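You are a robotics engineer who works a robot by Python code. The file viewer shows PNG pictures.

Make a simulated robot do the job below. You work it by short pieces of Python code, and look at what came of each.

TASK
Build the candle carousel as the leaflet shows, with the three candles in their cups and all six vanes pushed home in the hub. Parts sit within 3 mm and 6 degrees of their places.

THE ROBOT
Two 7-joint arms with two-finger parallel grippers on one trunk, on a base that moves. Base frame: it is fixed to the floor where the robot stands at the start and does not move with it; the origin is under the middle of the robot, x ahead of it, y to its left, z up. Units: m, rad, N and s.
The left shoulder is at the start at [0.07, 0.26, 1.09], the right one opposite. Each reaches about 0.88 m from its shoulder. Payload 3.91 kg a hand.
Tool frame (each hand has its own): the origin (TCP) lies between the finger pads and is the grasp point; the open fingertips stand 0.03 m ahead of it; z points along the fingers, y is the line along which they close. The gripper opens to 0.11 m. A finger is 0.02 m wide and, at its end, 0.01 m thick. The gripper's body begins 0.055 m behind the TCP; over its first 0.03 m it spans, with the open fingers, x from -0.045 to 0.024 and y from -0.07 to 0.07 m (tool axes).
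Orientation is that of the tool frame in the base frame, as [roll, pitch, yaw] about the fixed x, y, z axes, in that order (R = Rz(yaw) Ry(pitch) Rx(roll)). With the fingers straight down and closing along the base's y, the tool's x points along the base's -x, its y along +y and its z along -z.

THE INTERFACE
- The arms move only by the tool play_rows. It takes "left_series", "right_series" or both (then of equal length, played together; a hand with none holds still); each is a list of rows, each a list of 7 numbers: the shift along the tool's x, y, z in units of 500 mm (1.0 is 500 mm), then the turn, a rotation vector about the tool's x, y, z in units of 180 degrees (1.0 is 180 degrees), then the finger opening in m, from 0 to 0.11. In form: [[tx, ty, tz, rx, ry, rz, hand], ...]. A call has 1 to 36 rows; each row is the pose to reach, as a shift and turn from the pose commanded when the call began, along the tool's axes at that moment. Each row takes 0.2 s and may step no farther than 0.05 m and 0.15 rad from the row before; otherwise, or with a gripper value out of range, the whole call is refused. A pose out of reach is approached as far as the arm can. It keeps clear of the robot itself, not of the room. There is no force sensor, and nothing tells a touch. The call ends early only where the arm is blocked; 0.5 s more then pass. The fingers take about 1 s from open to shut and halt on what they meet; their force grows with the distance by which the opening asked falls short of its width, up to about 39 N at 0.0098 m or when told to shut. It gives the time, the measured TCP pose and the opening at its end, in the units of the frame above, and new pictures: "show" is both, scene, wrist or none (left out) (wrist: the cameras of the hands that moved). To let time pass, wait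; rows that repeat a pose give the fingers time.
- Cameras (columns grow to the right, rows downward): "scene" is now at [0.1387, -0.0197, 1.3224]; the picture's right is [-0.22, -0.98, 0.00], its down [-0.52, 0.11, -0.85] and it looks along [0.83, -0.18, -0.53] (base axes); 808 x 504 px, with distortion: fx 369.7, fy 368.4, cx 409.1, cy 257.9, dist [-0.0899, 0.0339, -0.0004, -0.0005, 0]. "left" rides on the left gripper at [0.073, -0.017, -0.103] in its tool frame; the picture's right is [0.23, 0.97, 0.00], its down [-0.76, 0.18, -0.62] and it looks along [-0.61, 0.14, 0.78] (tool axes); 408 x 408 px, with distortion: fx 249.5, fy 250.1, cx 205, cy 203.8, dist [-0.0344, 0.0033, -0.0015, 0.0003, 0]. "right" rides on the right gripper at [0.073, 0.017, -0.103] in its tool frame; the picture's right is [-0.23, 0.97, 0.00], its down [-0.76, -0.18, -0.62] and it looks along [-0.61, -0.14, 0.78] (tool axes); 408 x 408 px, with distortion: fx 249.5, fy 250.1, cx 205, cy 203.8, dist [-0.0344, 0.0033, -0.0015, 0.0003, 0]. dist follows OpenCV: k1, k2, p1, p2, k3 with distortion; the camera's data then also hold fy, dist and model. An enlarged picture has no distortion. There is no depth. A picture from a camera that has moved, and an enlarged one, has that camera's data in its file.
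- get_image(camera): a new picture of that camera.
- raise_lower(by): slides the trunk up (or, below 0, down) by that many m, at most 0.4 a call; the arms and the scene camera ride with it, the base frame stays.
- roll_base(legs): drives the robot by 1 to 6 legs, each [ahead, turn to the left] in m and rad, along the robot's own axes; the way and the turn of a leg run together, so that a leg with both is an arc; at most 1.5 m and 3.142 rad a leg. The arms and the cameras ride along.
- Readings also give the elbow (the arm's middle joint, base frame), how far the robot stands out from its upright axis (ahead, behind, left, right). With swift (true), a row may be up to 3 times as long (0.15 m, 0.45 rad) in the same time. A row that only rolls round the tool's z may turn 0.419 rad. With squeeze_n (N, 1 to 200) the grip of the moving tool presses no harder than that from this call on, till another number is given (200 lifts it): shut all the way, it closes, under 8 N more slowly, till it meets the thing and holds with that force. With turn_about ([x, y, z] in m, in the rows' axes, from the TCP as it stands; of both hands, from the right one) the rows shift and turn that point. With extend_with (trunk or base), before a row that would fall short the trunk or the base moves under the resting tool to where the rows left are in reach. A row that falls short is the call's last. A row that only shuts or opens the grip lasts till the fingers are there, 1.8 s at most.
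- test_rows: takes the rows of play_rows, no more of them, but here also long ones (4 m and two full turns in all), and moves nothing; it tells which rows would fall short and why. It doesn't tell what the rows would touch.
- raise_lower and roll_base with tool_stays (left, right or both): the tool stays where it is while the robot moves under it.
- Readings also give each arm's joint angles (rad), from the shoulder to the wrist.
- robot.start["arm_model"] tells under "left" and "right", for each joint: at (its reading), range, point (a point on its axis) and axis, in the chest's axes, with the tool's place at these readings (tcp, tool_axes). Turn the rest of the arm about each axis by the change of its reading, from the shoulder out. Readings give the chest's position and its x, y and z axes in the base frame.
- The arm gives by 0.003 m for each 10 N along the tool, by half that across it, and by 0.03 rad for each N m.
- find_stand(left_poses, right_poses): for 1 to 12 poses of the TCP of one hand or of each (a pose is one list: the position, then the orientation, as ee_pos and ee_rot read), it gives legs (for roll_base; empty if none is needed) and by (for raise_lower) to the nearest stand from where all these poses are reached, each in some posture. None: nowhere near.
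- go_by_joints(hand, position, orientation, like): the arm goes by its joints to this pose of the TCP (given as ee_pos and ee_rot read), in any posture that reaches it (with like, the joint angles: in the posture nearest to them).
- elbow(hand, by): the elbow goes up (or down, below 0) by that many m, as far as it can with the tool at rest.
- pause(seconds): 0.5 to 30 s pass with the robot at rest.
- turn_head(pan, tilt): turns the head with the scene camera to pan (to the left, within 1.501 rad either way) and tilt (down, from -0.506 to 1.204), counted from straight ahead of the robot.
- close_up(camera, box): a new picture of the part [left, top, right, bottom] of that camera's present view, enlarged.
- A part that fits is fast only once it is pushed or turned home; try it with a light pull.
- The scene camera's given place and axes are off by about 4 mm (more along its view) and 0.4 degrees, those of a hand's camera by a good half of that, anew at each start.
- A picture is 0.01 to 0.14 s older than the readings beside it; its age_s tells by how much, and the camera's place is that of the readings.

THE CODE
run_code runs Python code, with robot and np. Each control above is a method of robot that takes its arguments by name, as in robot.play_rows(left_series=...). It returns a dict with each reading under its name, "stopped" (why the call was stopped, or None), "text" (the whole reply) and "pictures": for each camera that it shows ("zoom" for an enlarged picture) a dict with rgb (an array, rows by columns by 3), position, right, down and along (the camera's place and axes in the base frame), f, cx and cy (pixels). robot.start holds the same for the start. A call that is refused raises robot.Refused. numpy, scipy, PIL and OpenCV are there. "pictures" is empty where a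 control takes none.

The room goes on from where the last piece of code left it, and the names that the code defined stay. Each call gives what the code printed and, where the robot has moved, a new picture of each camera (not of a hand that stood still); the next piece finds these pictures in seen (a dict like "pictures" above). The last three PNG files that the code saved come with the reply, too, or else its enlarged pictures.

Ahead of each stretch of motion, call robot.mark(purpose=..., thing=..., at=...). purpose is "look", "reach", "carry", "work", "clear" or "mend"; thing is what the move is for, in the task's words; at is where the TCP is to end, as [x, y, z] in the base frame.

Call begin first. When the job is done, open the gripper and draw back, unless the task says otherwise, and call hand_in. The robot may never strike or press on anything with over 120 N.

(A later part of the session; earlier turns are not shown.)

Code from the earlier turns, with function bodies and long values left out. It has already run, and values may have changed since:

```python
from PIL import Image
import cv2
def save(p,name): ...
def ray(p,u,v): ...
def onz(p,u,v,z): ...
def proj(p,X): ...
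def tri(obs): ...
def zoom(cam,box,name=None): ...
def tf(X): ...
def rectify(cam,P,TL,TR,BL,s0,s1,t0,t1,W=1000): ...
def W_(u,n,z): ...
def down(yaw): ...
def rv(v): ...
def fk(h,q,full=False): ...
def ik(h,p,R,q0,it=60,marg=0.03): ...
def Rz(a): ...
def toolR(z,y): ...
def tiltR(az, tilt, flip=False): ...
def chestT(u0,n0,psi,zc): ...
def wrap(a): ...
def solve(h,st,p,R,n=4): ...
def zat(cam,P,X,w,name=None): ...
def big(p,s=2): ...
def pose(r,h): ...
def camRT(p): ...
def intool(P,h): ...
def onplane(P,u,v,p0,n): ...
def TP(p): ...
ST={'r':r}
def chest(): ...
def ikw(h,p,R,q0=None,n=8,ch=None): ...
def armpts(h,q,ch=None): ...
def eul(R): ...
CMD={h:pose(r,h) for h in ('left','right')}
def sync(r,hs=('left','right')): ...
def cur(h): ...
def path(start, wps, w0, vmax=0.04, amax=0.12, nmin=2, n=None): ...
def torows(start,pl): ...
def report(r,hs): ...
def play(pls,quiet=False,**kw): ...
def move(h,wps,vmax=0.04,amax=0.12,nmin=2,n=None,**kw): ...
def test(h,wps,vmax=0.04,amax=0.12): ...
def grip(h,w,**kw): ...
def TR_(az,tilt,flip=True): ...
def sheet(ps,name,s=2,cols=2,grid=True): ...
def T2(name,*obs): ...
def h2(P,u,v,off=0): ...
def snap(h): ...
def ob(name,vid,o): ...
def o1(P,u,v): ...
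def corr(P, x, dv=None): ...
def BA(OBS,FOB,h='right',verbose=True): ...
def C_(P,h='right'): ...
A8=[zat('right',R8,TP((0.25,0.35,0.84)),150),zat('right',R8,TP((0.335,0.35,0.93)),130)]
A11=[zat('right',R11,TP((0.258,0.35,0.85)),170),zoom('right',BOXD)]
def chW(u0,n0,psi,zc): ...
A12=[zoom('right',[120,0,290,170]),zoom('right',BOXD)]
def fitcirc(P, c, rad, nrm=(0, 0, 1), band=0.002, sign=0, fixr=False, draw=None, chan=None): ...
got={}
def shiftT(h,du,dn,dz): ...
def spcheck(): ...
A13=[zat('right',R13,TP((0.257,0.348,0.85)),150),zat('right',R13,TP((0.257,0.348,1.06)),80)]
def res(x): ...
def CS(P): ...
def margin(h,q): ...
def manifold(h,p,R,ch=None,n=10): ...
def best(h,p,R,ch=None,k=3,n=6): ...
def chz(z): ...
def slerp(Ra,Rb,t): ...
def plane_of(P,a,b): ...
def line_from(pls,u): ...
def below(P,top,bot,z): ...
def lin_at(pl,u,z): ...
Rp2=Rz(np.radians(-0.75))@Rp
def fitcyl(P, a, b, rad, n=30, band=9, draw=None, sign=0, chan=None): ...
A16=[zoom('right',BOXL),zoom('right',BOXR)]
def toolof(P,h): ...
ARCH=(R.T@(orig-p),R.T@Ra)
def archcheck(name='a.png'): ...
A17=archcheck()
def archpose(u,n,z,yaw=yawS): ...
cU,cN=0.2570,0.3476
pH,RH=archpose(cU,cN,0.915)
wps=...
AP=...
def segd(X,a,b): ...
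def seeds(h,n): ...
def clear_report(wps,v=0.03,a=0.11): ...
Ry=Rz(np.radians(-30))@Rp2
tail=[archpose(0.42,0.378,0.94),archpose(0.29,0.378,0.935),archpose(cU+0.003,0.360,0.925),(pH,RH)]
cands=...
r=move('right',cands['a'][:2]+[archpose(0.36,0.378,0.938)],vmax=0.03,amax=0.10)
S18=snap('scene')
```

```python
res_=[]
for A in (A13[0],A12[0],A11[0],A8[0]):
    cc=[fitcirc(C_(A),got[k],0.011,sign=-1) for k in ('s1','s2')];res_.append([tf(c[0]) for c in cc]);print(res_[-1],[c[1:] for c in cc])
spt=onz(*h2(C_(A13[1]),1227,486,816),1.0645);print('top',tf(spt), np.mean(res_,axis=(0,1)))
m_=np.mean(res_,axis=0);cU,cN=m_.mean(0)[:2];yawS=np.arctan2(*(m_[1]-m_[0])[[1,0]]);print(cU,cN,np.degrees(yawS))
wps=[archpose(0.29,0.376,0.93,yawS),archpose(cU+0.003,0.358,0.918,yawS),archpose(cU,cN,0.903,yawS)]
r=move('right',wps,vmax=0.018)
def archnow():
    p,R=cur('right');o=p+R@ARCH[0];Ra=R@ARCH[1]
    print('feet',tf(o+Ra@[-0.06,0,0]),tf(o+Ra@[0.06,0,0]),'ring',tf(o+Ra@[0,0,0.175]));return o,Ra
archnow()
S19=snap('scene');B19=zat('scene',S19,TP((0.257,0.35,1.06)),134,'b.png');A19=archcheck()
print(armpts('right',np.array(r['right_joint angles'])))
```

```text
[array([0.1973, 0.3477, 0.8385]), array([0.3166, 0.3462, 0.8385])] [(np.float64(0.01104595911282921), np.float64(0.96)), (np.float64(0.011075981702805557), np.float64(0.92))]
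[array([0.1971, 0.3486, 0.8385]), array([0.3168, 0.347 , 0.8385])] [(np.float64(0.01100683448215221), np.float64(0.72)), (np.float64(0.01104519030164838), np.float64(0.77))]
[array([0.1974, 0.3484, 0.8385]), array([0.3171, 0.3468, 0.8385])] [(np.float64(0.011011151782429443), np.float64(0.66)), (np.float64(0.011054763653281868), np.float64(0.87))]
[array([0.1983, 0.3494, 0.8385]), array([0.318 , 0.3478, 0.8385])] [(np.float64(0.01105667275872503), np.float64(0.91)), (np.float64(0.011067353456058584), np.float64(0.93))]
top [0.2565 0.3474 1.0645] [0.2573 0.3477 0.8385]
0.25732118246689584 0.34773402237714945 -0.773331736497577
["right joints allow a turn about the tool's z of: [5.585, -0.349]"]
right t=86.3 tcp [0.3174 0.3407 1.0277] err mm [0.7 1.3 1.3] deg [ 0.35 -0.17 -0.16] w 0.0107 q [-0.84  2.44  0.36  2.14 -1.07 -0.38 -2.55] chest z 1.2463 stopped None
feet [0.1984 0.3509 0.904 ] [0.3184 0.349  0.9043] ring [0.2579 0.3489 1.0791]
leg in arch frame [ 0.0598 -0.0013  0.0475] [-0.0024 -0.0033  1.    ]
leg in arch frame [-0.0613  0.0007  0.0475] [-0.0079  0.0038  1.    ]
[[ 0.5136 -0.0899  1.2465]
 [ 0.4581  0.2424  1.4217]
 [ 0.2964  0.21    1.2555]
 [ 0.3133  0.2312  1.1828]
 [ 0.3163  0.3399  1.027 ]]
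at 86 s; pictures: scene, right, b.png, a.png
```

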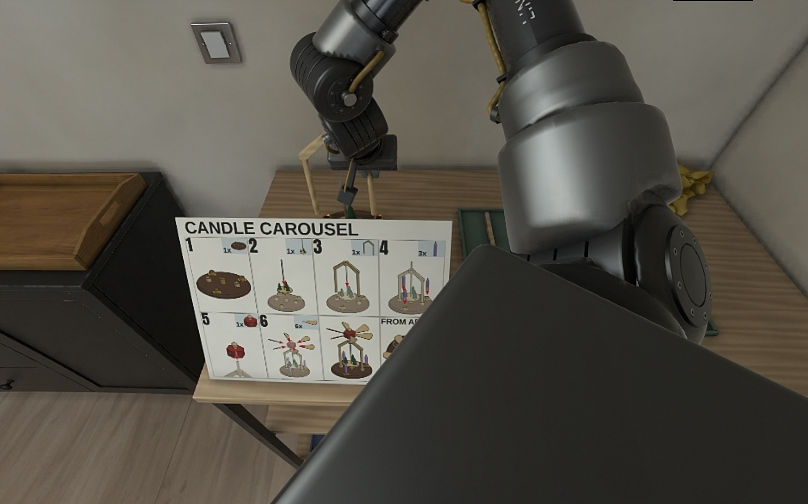

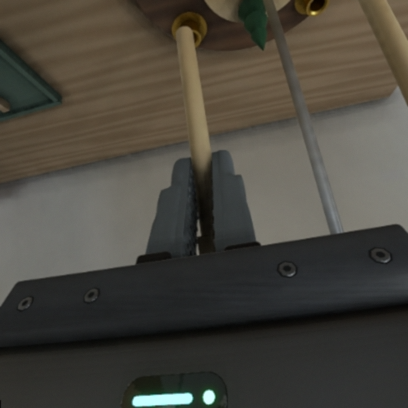

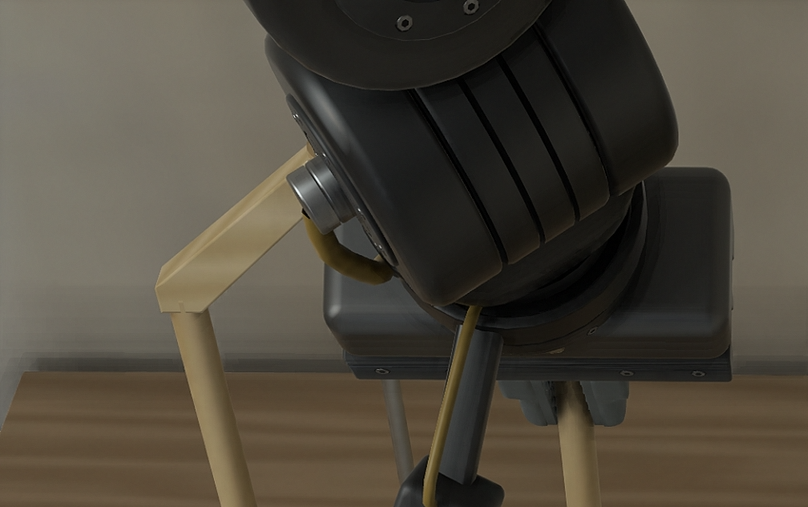

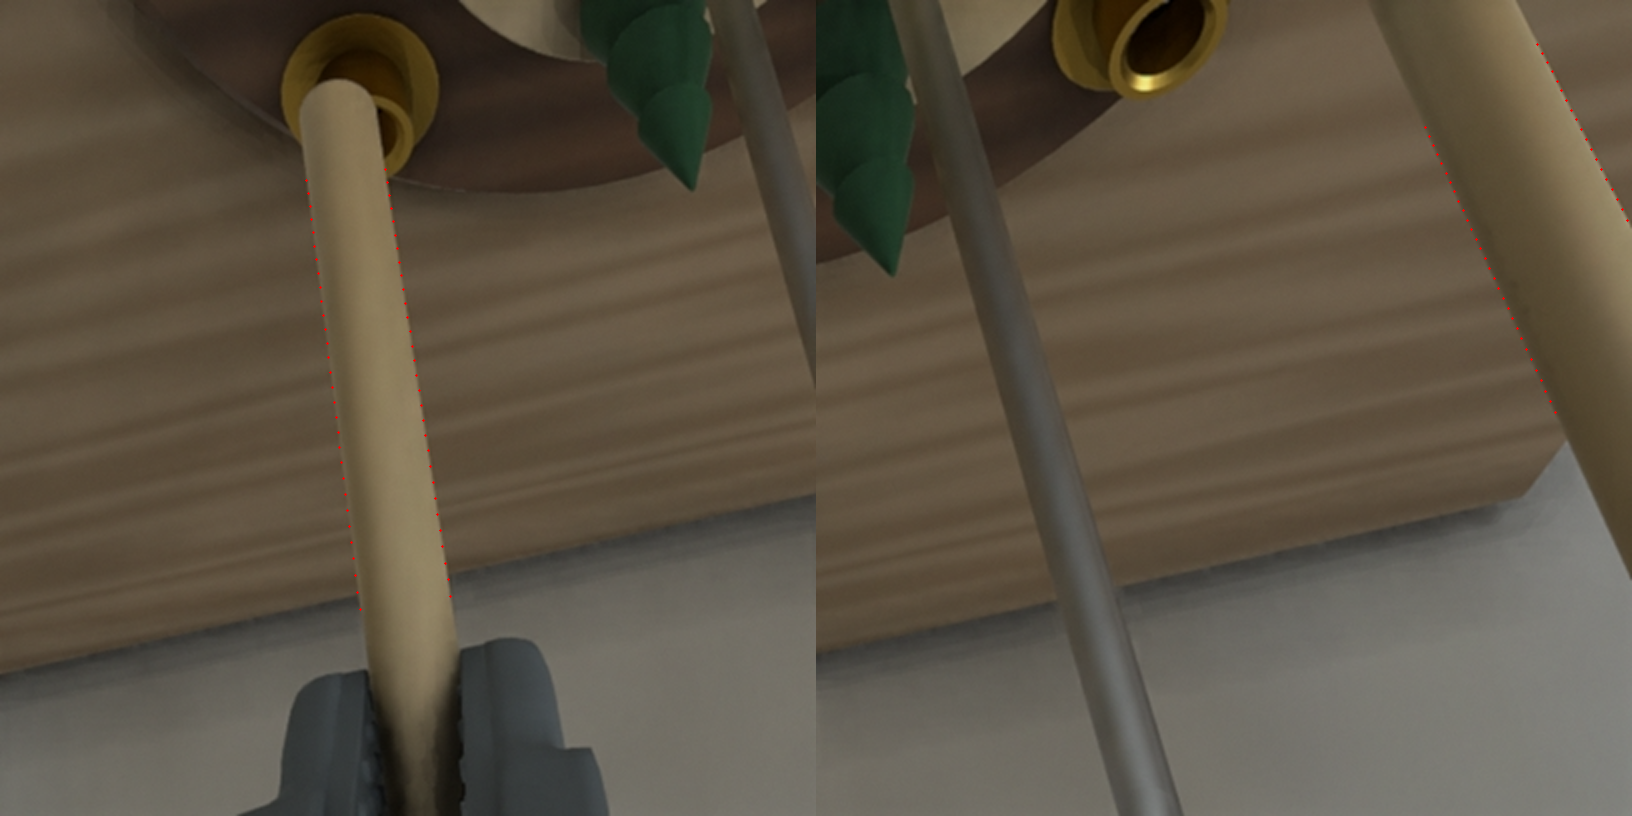

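```python
def IT(P,h='right'): return C_(intool(P,h),h)
legs_=[]
for A in (A16,A17):
    o,Ra=ARCH;l=[]
    for k,(sx,z0,z1) in enumerate([(0.06,0.01,0.085),(-0.06,0.025,0.07)]):
        c,d,_=fitcyl(IT(A[k]),o+Ra@[sx,0,z0],o+Ra@[sx,0,z1],0.006,band=7 if k==0 else 12,chan=(1,0,-0.5));l.append(Ra.T@(c-o));print(l[-1],Ra.T@d)
def spindle_in_arch(name='a.png'):
    A=zoom('right',[210,0,408,198]);p,R=toolof(A,'right');o,Ra=ARCH;im=big(A).copy()
    zf=tf(p+R@o)[2];a=R.T@(TP((cU,cN,zf+0.025))-p);b=R.T@(TP((cU,cN,zf+0.11))-p)
    c,d,pl=fitcyl(IT(A),a,b,0.003,band=5,draw=im,chan=(-1,0,1.3));c=Ra.T@(c-o);d=Ra.T@d
    print('spindle in arch frame',c,d,'| offset across the view at the ring, mm: %.2f'%(1e3*((o+Ra@[0,0,0.175]-pl[0])@pl[1])),'mid: %.2f'%(1e3*((o+Ra@[0,0,0.07]-pl[0])@pl[1])),'normal',Ra.T@pl[1])
    return A,im
A,im=spindle_in_arch();Image.fromarray(im).save('a.png')
```

```text
[ 0.0595 -0.0011  0.0475] [-0.0009 -0.0079  1.    ]
[-0.0603  0.0001  0.0475] [-0.0041 -0.002   1.    ]
[ 0.0596 -0.001   0.0475] [ 0.0001 -0.0021  1.    ]
[-0.0602 -0.      0.0475] [ 0.0078 -0.0162  0.9998]
spindle in arch frame [-0.0298  0.0853  0.0545] [-0.0397  0.1356  0.99  ] | offset across the view at the ring, mm: 0.65 mid: 1.21 normal [ 0.9487  0.3161 -0.0053]
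at 86 s; pictures: a.png
```

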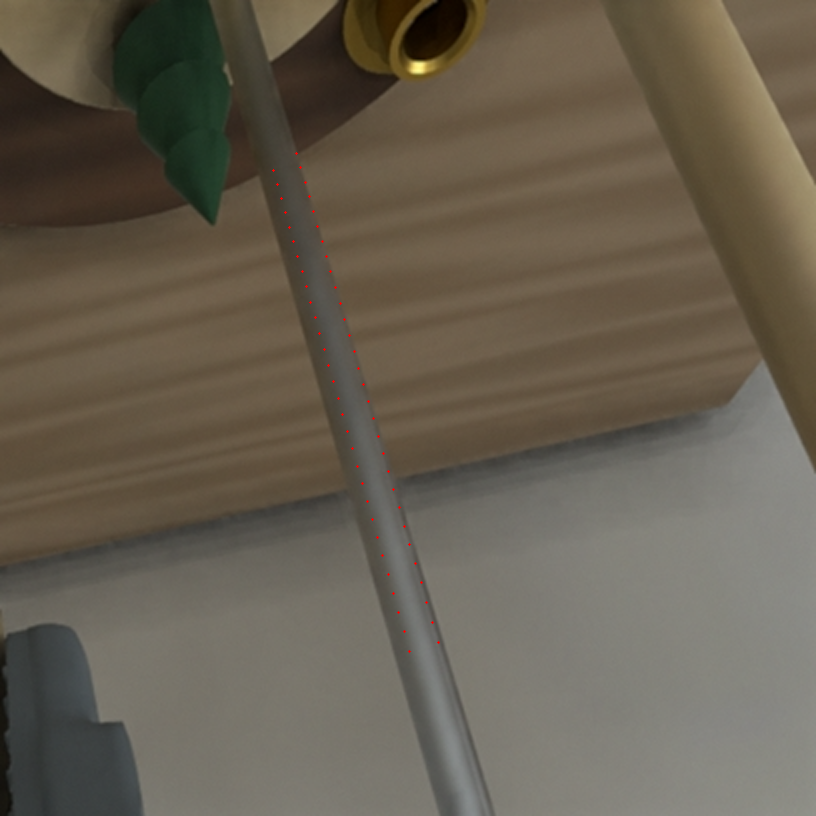

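```python
r=move('right',[archpose(cU-0.0004,cN-0.0008,0.893,yawS),archpose(cU-0.0004,cN-0.0008,0.872,yawS)],vmax=0.006)
archnow()
if abs(cur('right')[0][2]-CMD['right'][0][2])<0.003:
    r=move('right',[archpose(cU-0.0004,cN-0.0008,0.848,yawS)],vmax=0.008);archnow()
A20=[zoom('right',[150,0,230,80]),zoom('right',[210,0,408,198])];sheet(A20,'a.png')
S20=snap('scene');B20=zat('scene',S20,TP((0.257,0.3,1.04)),160,'b.png')
print(armpts('right',np.array(r['right_joint angles'])))
```

```text
["right joints allow a turn about the tool's z of: [5.585, -0.349]"]
right t=88.3 tcp [0.3153 0.3405 0.9953] err mm [-1.   1.9 -0.1] deg [ 0.35 -0.17 -0.16] w 0.0107 q [-0.96  2.41  0.42  2.11 -1.09 -0.45 -2.54] chest z 1.2466 stopped None
feet [0.1963 0.3508 0.8716] [0.3163 0.3488 0.8719] ring [0.2558 0.3487 1.0467]
["right joints allow a turn about the tool's z of: [5.585, -0.524]"]
right t=89.7 tcp [0.3148 0.3403 0.9701] err mm [-1.6  1.7 -1.3] deg [ 0.35 -0.17 -0.16] w 0.0107 q [-1.03  2.42  0.41  2.09 -1.05 -0.5  -2.53] chest z 1.2466 stopped None
feet [0.1958 0.3505 0.8464] [0.3157 0.3485 0.8467] ring [0.2552 0.3484 1.0215]
[[ 0.5138 -0.0894  1.2466]
 [ 0.4409  0.261   1.3735]
 [ 0.2908  0.2173  1.1992]
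 [ 0.3124  0.2308  1.126 ]
 [ 0.3152  0.3394  0.9701]]
at 90 s; pictures: scene, right, a.png, b.png
```

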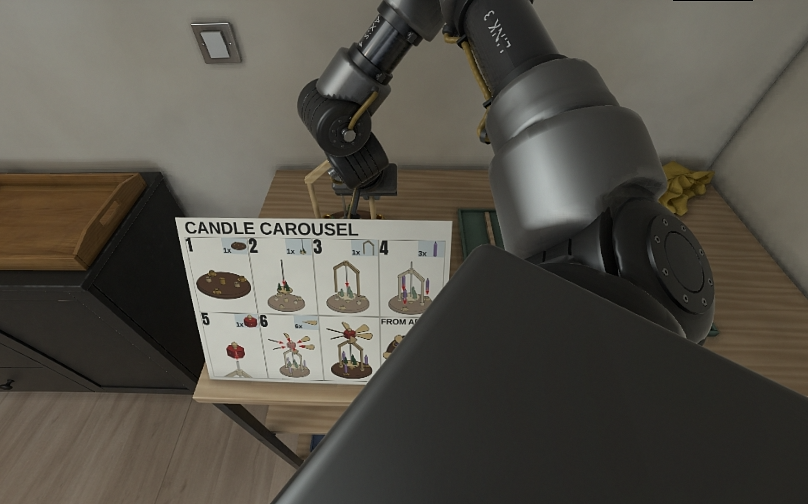

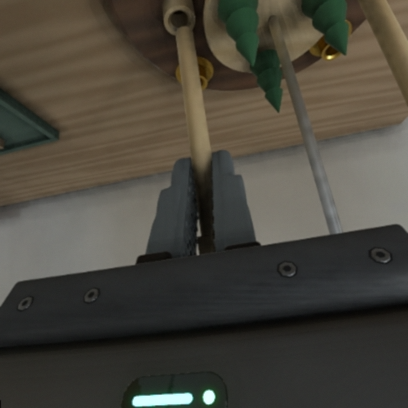

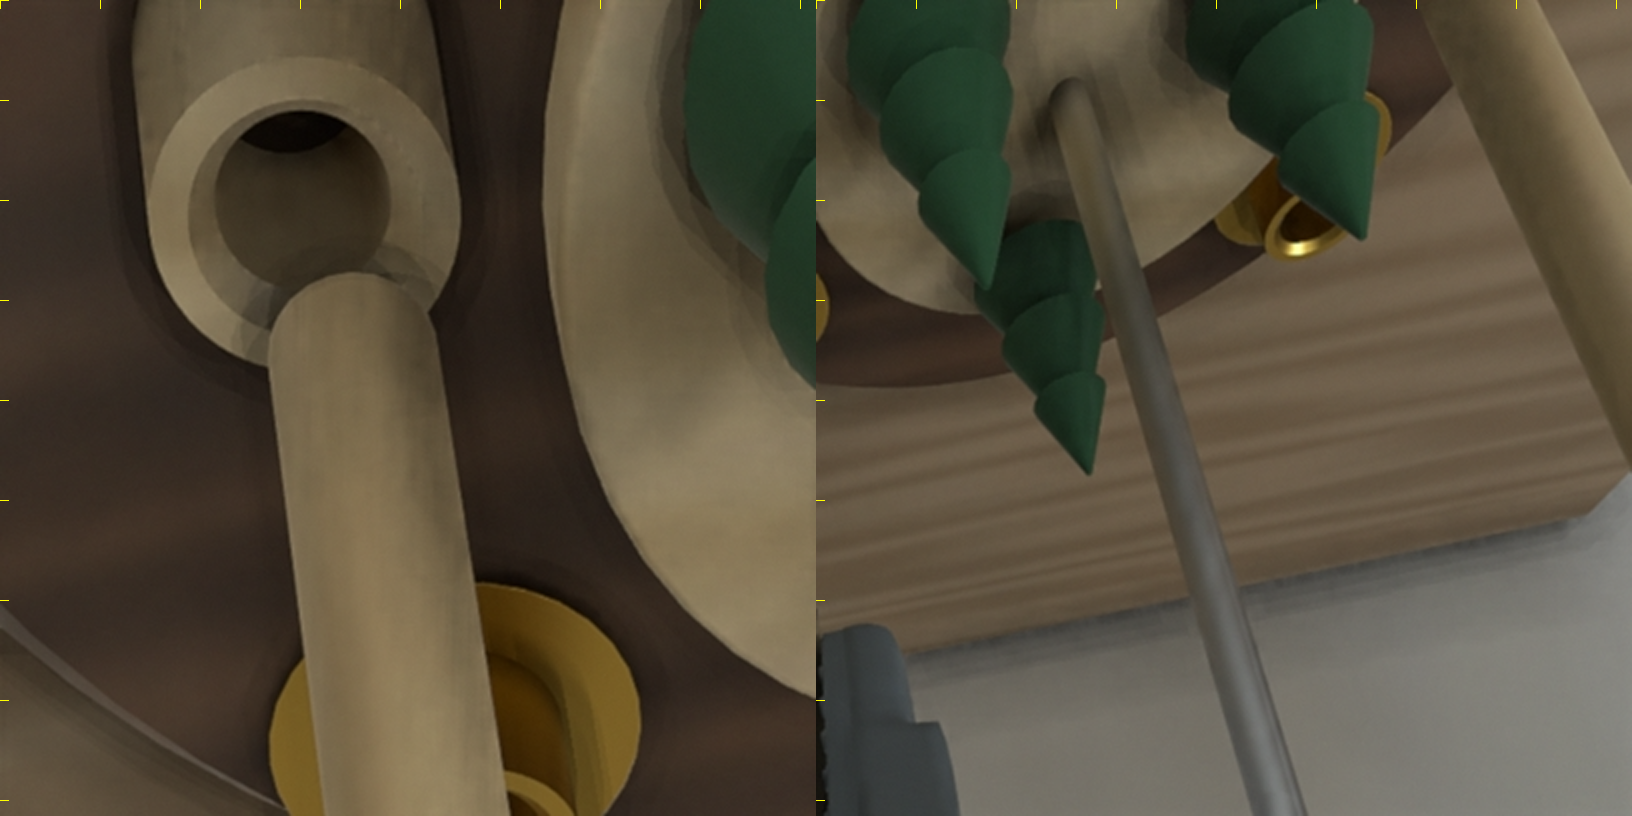

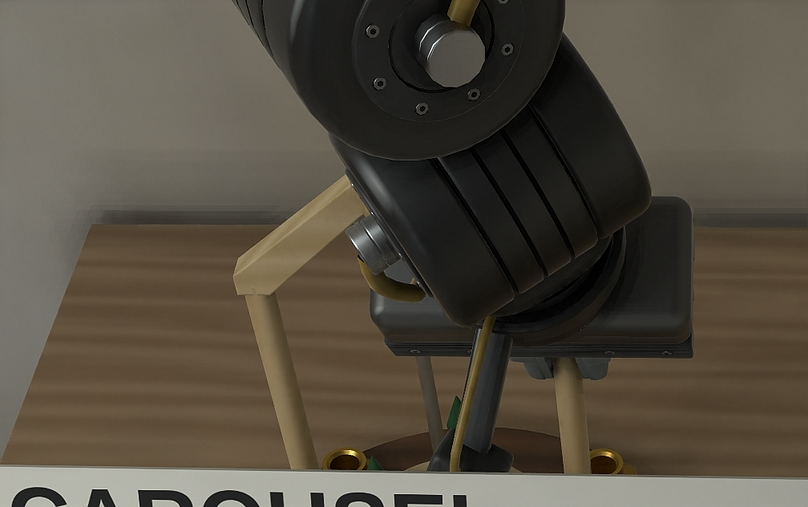

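```python
A=A20[0];p,R=toolof(A,'right');o,Ra=ARCH;im=big(A).copy()
for dz in (-0.002,0,0.002):
    c,rr,inl=fitcirc(IT(A),R.T@(TP((0.3172,0.347,0.8385+dz))-p),0.011,nrm=R.T@[0,0,1.],band=0.0015,sign=-1,draw=im if dz==0 else None);print(dz,Ra.T@(c-o),rr,inl)
# foot rim seen from the front
q=proj(IT(A),[o+Ra@[0.0596+0.006*np.cos(t),-0.001+0.006*np.sin(t),0] for t in np.linspace(0,6.28,40)])
for a in q: cv2.circle(im,(int(a[0]*2+1),int(a[1]*2+1)),1,(0,255,0),-1)
A=A20[1];im2=big(A).copy()
X=onplane(*h2(IT(A),1072-816,98),R.T@(TP((0,0,0.860))-p),R.T@[0,0,1.]);print('rod base',Ra.T@(X-o))
pl=plane_of(IT(A),(1072-816,98),(1281-816,814));print('ring offset across',(o+Ra@[0,0,0.18]-pl[0])@pl[1],Ra.T@pl[1])
Image.fromarray(np.hstack([im,im2])).save('a.png')
```

```text
-0.002 [ 0.0613 -0.0025 -0.0093] 0.010991188655785392 0.71
0 [ 0.0611 -0.004  -0.0073] 0.010863189785794189 0.71
0.002 [ 0.0588 -0.0007 -0.0053] 0.010660134227009623 0.21
rod base [ 0.0013 -0.0041  0.0144]
ring offset across 0.0002070918471029058 [0.9499 0.3125 0.0008]
at 90 s; pictures: a.png
```

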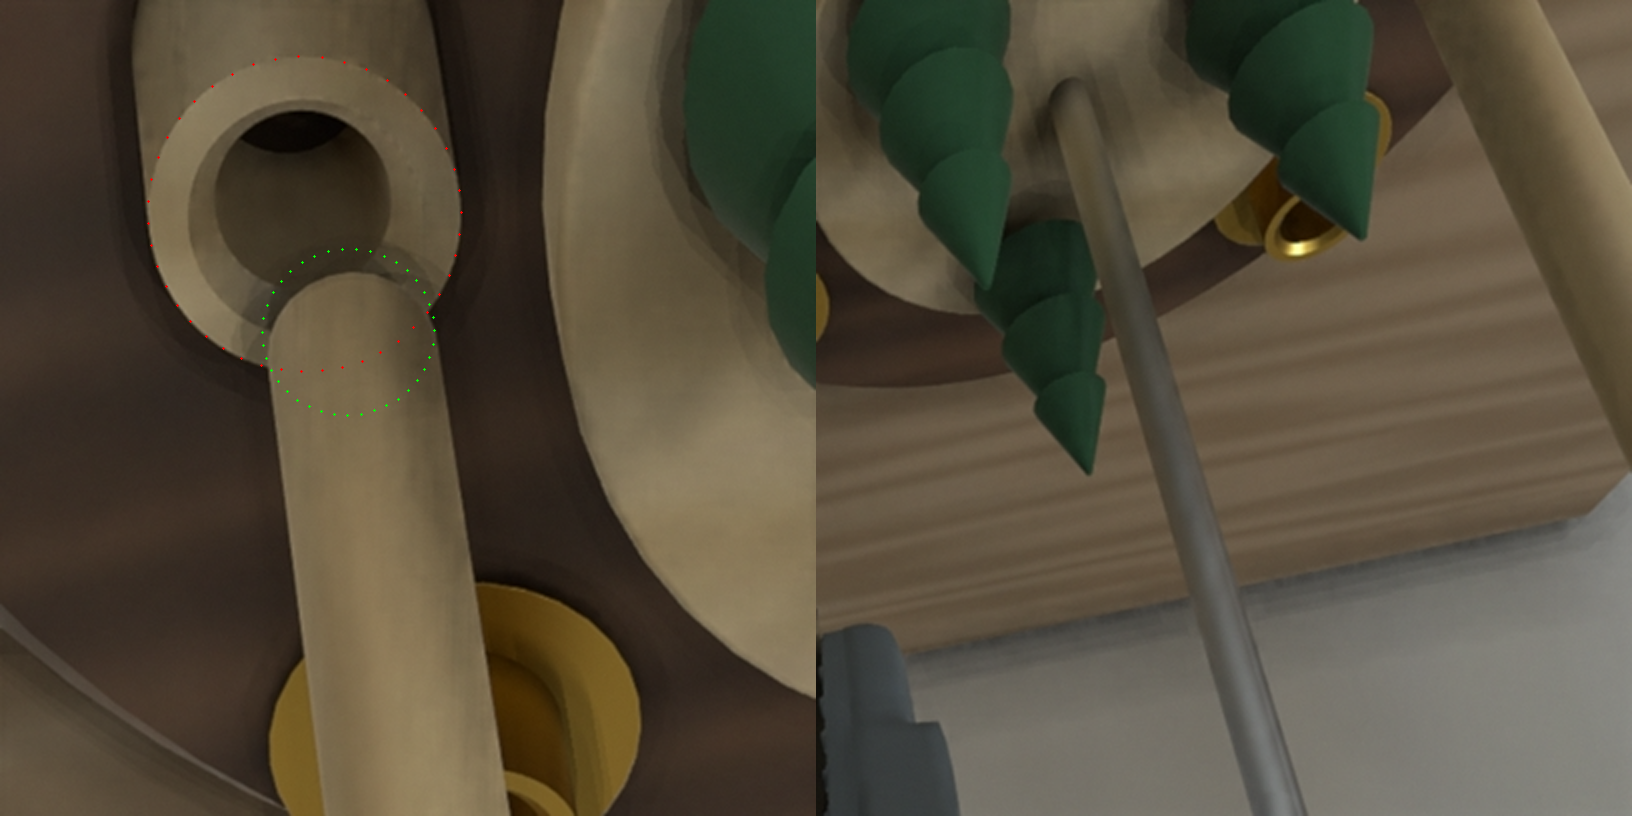

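```python
def shiftR(h,du,dn,dz): return (shiftT(h,du,dn,dz),CMD[h][1])
r=move('right',[shiftR('right',0.0015,-0.0017,-0.005)],n=3);archnow()
def sockcheck():
    A=zoom('right',[150,0,230,80]);p,R=toolof(A,'right');o,Ra=ARCH;im=big(A).copy()
    c,rr,inl=fitcirc(IT(A),R.T@(TP((0.3172,0.3475,0.8362))-p),0.011,nrm=R.T@[0,0,1.],band=0.002,sign=-1,draw=im);print(Ra.T@(c-o),rr,inl)
    Image.fromarray(np.hstack([im,big(zoom('right',[210,0,408,198]))])).save('a.png')
sockcheck()
```

```text
["right joints allow a turn about the tool's z of: [5.585, -0.524]"]
right t=90.6 tcp [0.3178 0.3391 0.9652] err mm [-0.1  2.2 -1.2] deg [ 0.35 -0.26 -0.22] w 0.0107 q [-1.04  2.42  0.41  2.09 -1.05 -0.51 -2.53] chest z 1.2466 stopped None
feet [0.1989 0.3494 0.8413] [0.3189 0.3474 0.8418] ring [0.2581 0.3473 1.0165]
[ 0.0591 -0.0019 -0.003 ] 0.010914704769743683 0.64
at 91 s; pictures: scene, right, a.png
```

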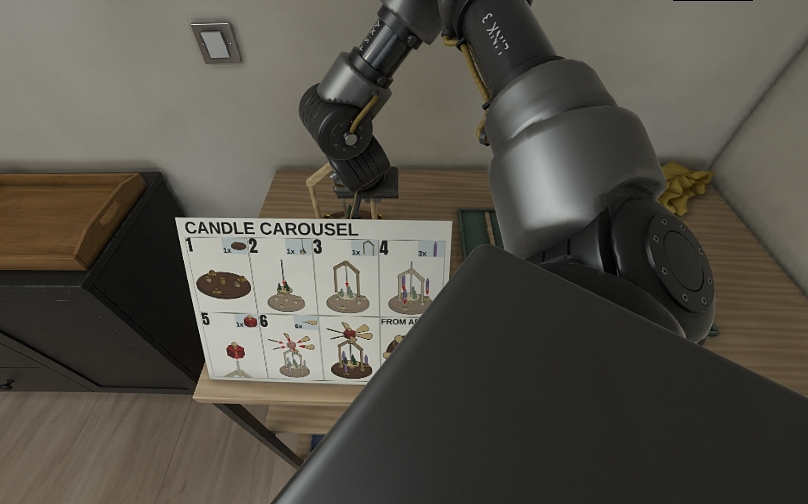

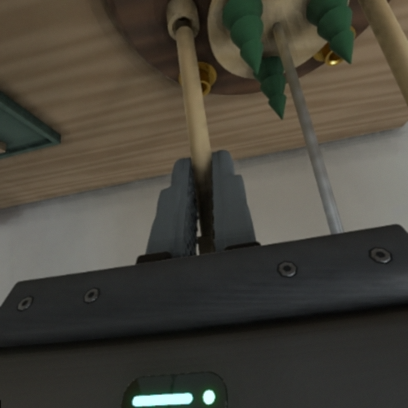

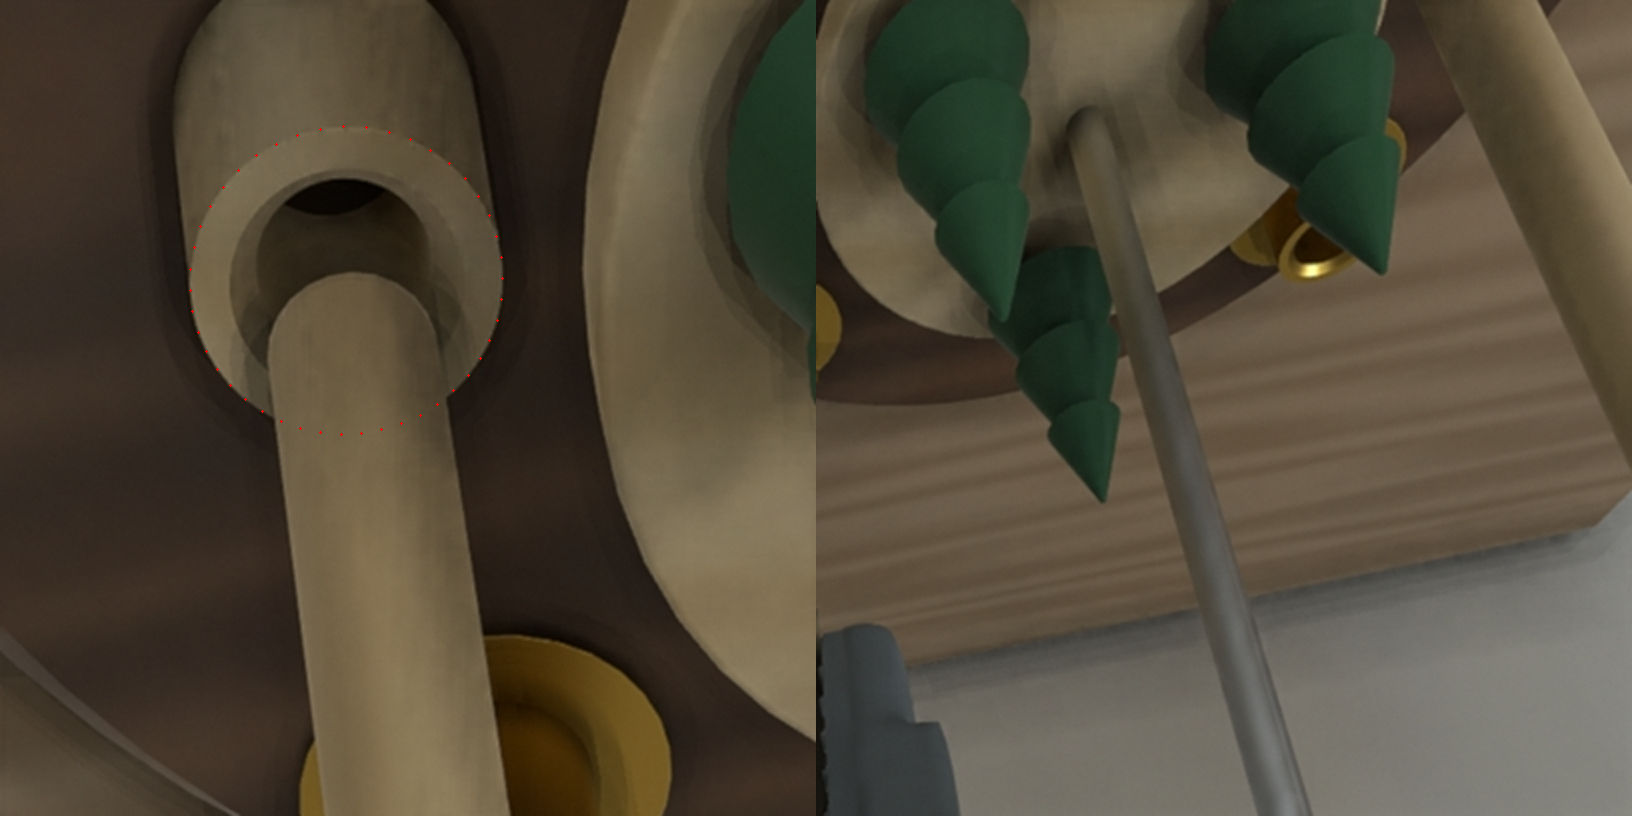

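```python
test('right',[shiftR('right',-0.0004,0,-0.028)],vmax=0.006)
r=move('right',[shiftR('right',-0.0004,0,-0.012)],n=5);archnow()
sheet([zoom('right',[150,0,230,80]),zoom('right',[210,0,408,198])],'a.png')
```

```text
every row is in reach
["right joints allow a turn about the tool's z of: [5.585, -0.524]"]
right t=91.9 tcp [0.3164 0.3385 0.9546] err mm [-1.   1.6  0.2] deg [ 0.13 -0.03 -0.06] w 0.0107 q [-1.07  2.42  0.41  2.07 -1.03 -0.53 -2.53] chest z 1.2466 stopped None
feet [0.1971 0.348  0.8311] [0.3171 0.3463 0.8312] ring [0.257  0.3468 1.0062]
at 92 s; pictures: scene, right, a.png
```

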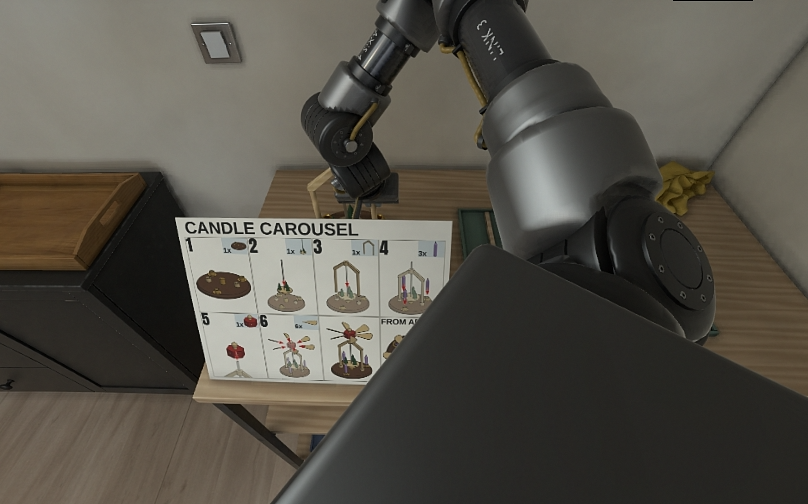

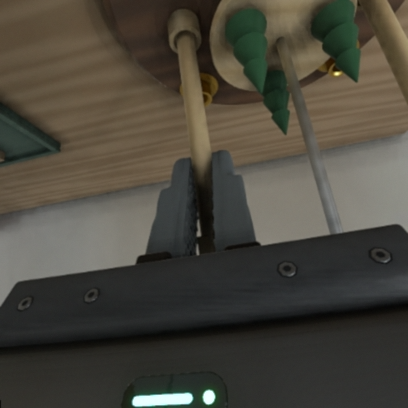

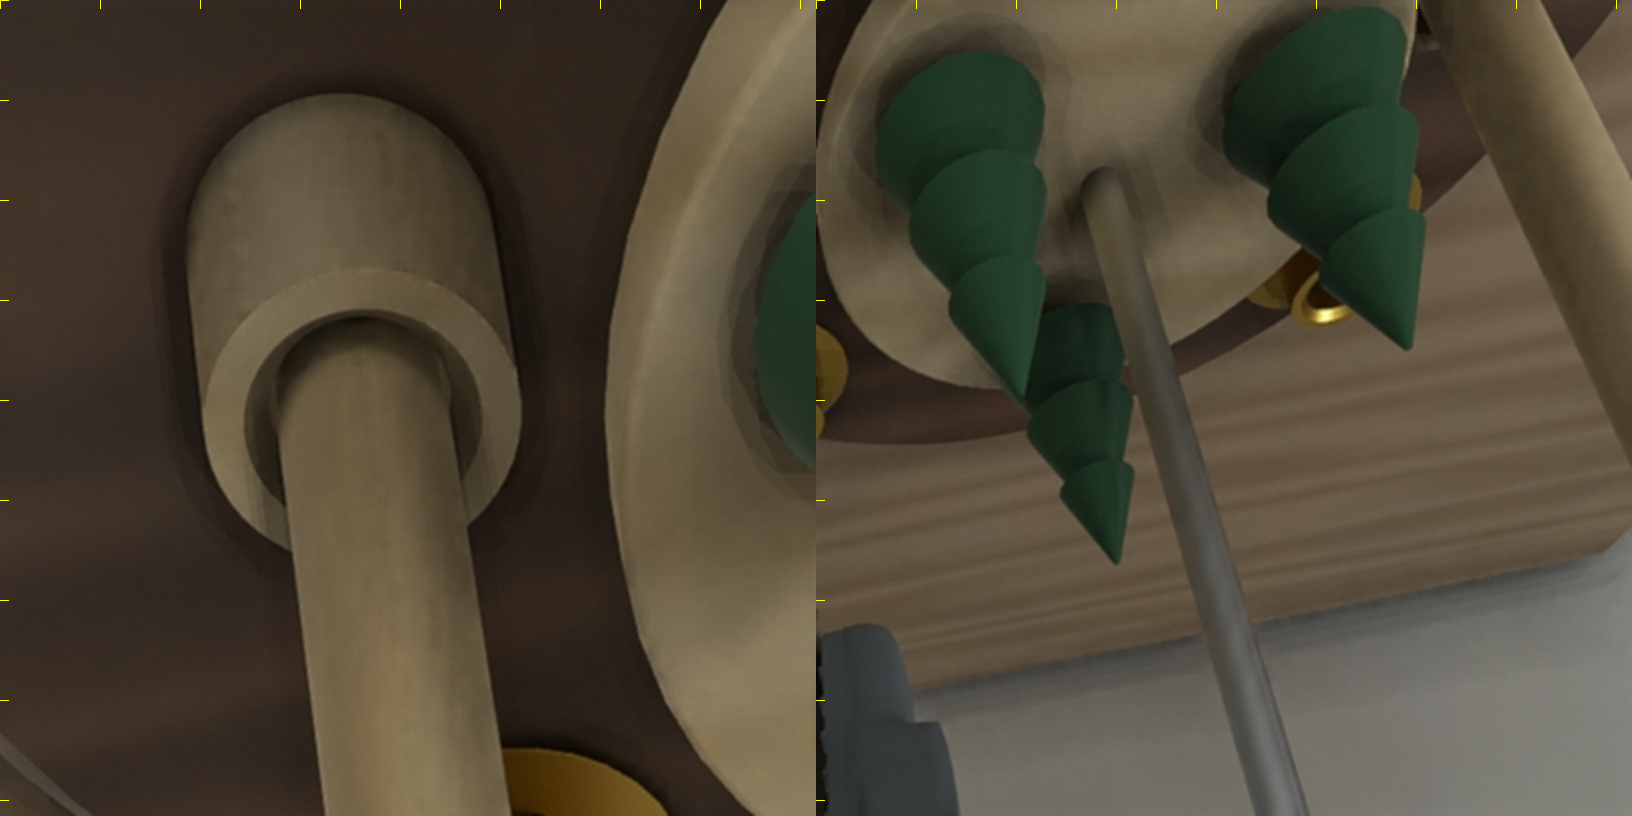

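```python
robot.mark(purpose='work',thing='arch',at=list(shiftT('right',0,0,-0.014)))
r=move('right',[shiftR('right',0,0,-0.014)],n=6);archnow()
sheet([zoom('right',[150,0,230,80]),zoom('right',[310,0,408,98])],'a.png')
```

```text
["right joints allow a turn about the tool's z of: [5.585, -0.524]"]
right t=93.5 tcp [0.3173 0.3363 0.946 ] err mm [-0.1 -0.6  5.6] deg [ 0.87  0.11 -0.01] w 0.0107 q [-1.1   2.43  0.41  2.06 -1.02 -0.56 -2.52] chest z 1.2465 stopped None
feet [0.1977 0.3473 0.823 ] [0.3176 0.3457 0.8227] ring [0.258  0.3438 0.9978]
at 93 s; pictures: scene, right, a.png
```

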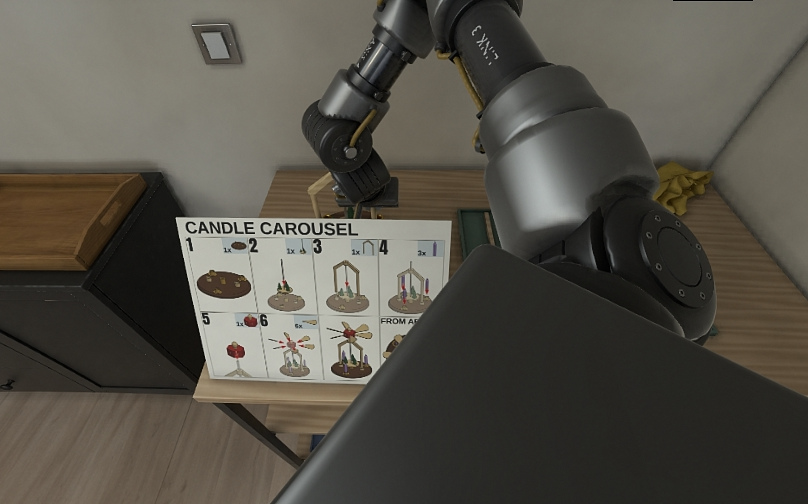

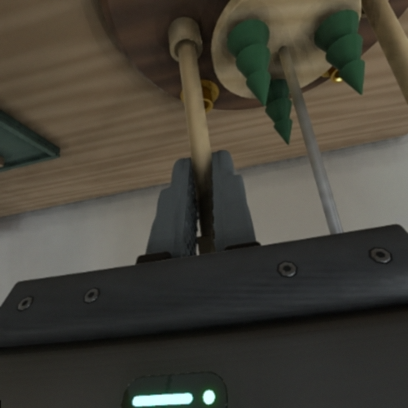

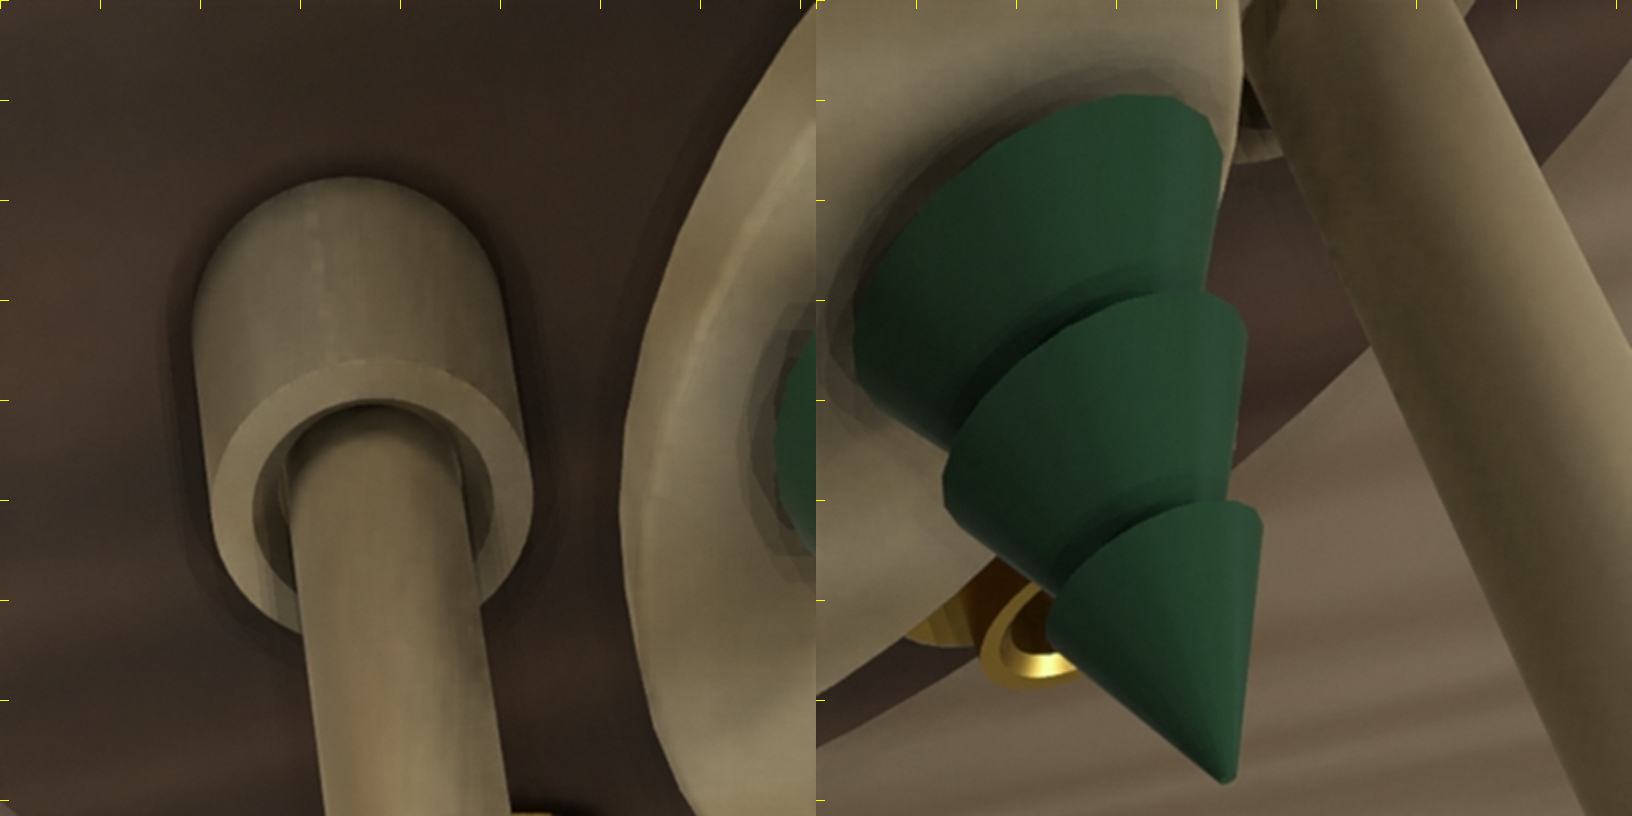

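```python
A=zoom('right',[150,0,230,80]);p,R=toolof(A,'right');o,Ra=ARCH;im=big(A).copy()
for z in (0.010,0.012,0.014,0.016):
    c,rr,inl=fitcirc(IT(A),o+Ra@[0.0597,-0.0005-(z-0.013)*0.8,z],0.011,nrm=Ra[:,2],band=0.0015,draw=im if z==0.014 else None);print('top',Ra.T@(c-o),rr,inl)
for z in (-0.006,-0.004,-0.002,0):
    c,rr,inl=fitcirc(IT(A),o+Ra@[0.0597,-0.0005-(z+0.003)*0.8,z],0.011,nrm=Ra[:,2],band=0.0015,sign=-1,fixr=True,draw=im if z==-0.004 else None);print('bottom',Ra.T@(c-o),rr,inl)
# foot rim: where the front of the rim met the leg's surface before insertion
Pf=IT(A20[0]);o_,d_=ray(*h2(Pf,352,272));o_=Ra.T@(o_-o);d_=Ra.T@d_
for y in (-0.0060,-0.0065,-0.007): print('foot rim z',(o_+d_*(y-o_[1])/d_[1]))
Image.fromarray(im).save('a.png')
```

```text
top [0.0601 0.0024 0.01  ] 0.011390581335547365 0.2
top [0.0601 0.0026 0.012 ] 0.011205621245482406 0.6
top [0.0598 0.0009 0.014 ] 0.011068571045193522 0.6
top [ 0.0596 -0.0008  0.016 ] 0.010913233931437016 0.6
bottom [ 0.0602  0.0035 -0.006 ] 0.011 0.48
bottom [ 0.06    0.0021 -0.004 ] 0.011 0.52
bottom [ 0.0598  0.0007 -0.002 ] 0.011 0.56
bottom [ 0.0596 -0.0007  0.    ] 0.011 0.58
foot rim z [ 0.058  -0.006   0.0011]
foot rim z [ 0.058  -0.0065  0.0018]
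foot rim z [ 0.0579 -0.007   0.0025]
at 93 s; pictures: a.png
```

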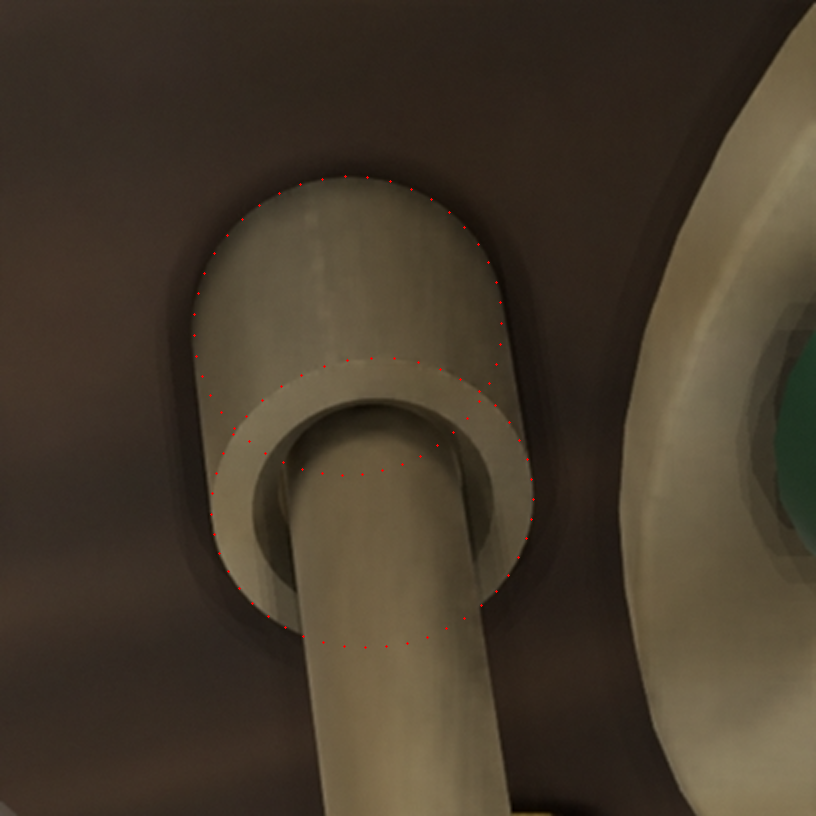

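```python
def sockdepth():
    A=zoom('right',[150,0,230,80]);o,Ra=ARCH
    bestc=None
    for z in (0.009,0.012,0.015,0.018):
        c,rr,inl=fitcirc(IT(A),o+Ra@[0.0597,0.0,z],0.011,nrm=Ra[:,2],band=0.0012)
        if bestc is None or inl>bestc[2]: bestc=(Ra.T@(c-o),rr,inl)
    c=bestc[0];print('socket top above foot, mm: %.1f'%(1e3*(c[2]+c[1]/0.86)),bestc);return A
a0=sockdepth()
r=move('right',[shiftR('right',0,0,-0.003)],n=2);archnow();a1=sockdepth();sheet([a0,a1],'a.png')
```

```text
socket top above foot, mm: 15.0 (array([0.0597, 0.    , 0.015 ]), np.float64(0.010984388011776163), np.float64(0.61))
["right joints allow a turn about the tool's z of: [5.411, -0.524]"]
right t=94.0 tcp [0.3175 0.3375 0.9448] err mm [0.1 0.6 7.4] deg [ 1.28  0.1  -0.07] w 0.0108 q [-1.11  2.44  0.41  2.06 -1.02 -0.56 -2.51] chest z 1.2478 stopped None
feet [0.1979 0.3496 0.8218] [0.3179 0.3478 0.8216] ring [0.2582 0.3448 0.9966]
socket top above foot, mm: 15.2 (array([0.0598, 0.0002, 0.015 ]), np.float64(0.010972799938272326), np.float64(0.61))
at 94 s; pictures: scene, a.png
```

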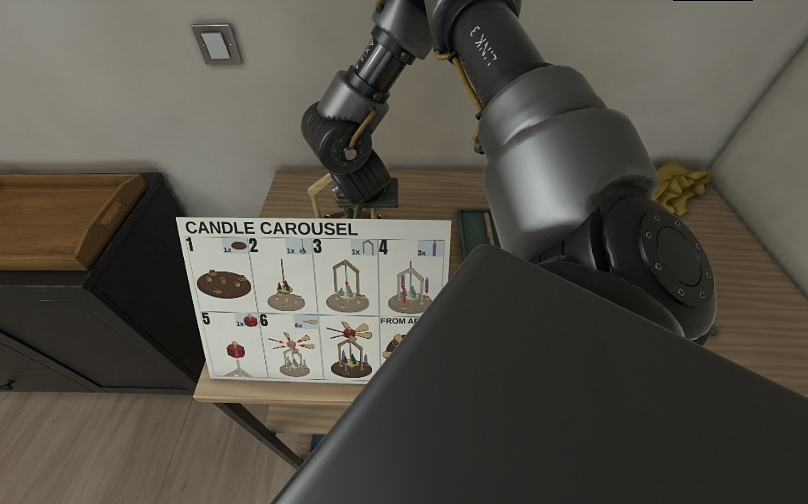

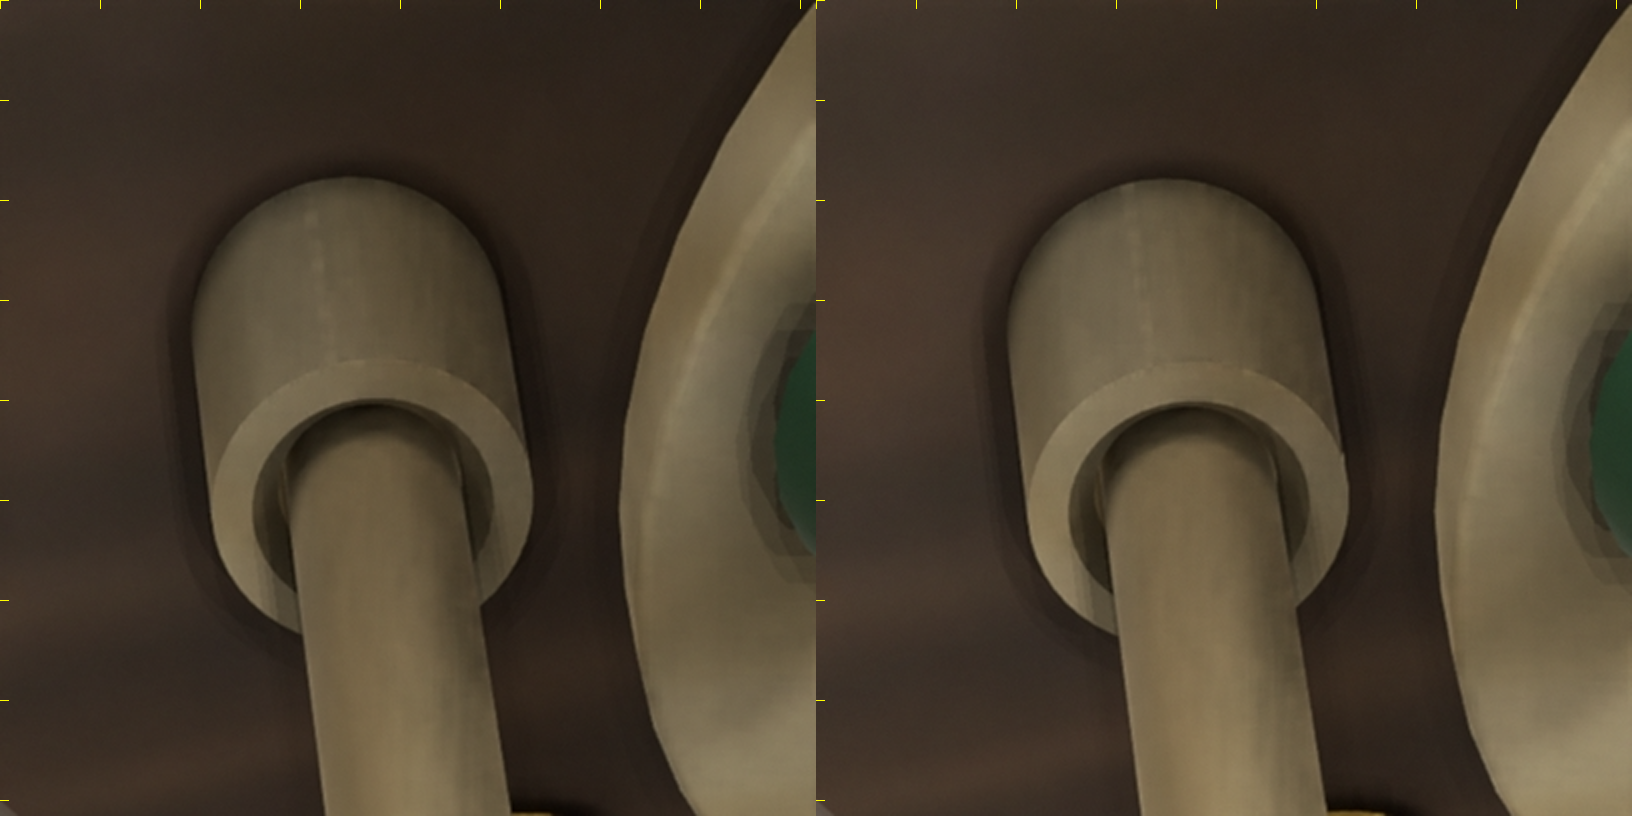

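```python
r=move('right',[shiftR('right',0,0,0.0115)],n=4);archnow();a2=sockdepth();sheet([a1,a2],'a.png')
```

```text
["right joints allow a turn about the tool's z of: [5.585, -0.524]"]
right t=95.2 tcp [0.3162 0.3385 0.948 ] err mm [-1.3  1.6 -0.9] deg [ 0.35 -0.22 -0.19] w 0.0109 q [-1.09  2.43  0.4   2.07 -1.02 -0.54 -2.52] chest z 1.2473 stopped None
feet [0.1972 0.3488 0.8242] [0.3172 0.3468 0.8246] ring [0.2566 0.3468 0.9994]
socket top above foot, mm: 13.2 (array([0.0599, 0.001 , 0.012 ]), np.float64(0.011105541555612906), np.float64(0.64))
at 95 s; pictures: scene, left, a.png
```

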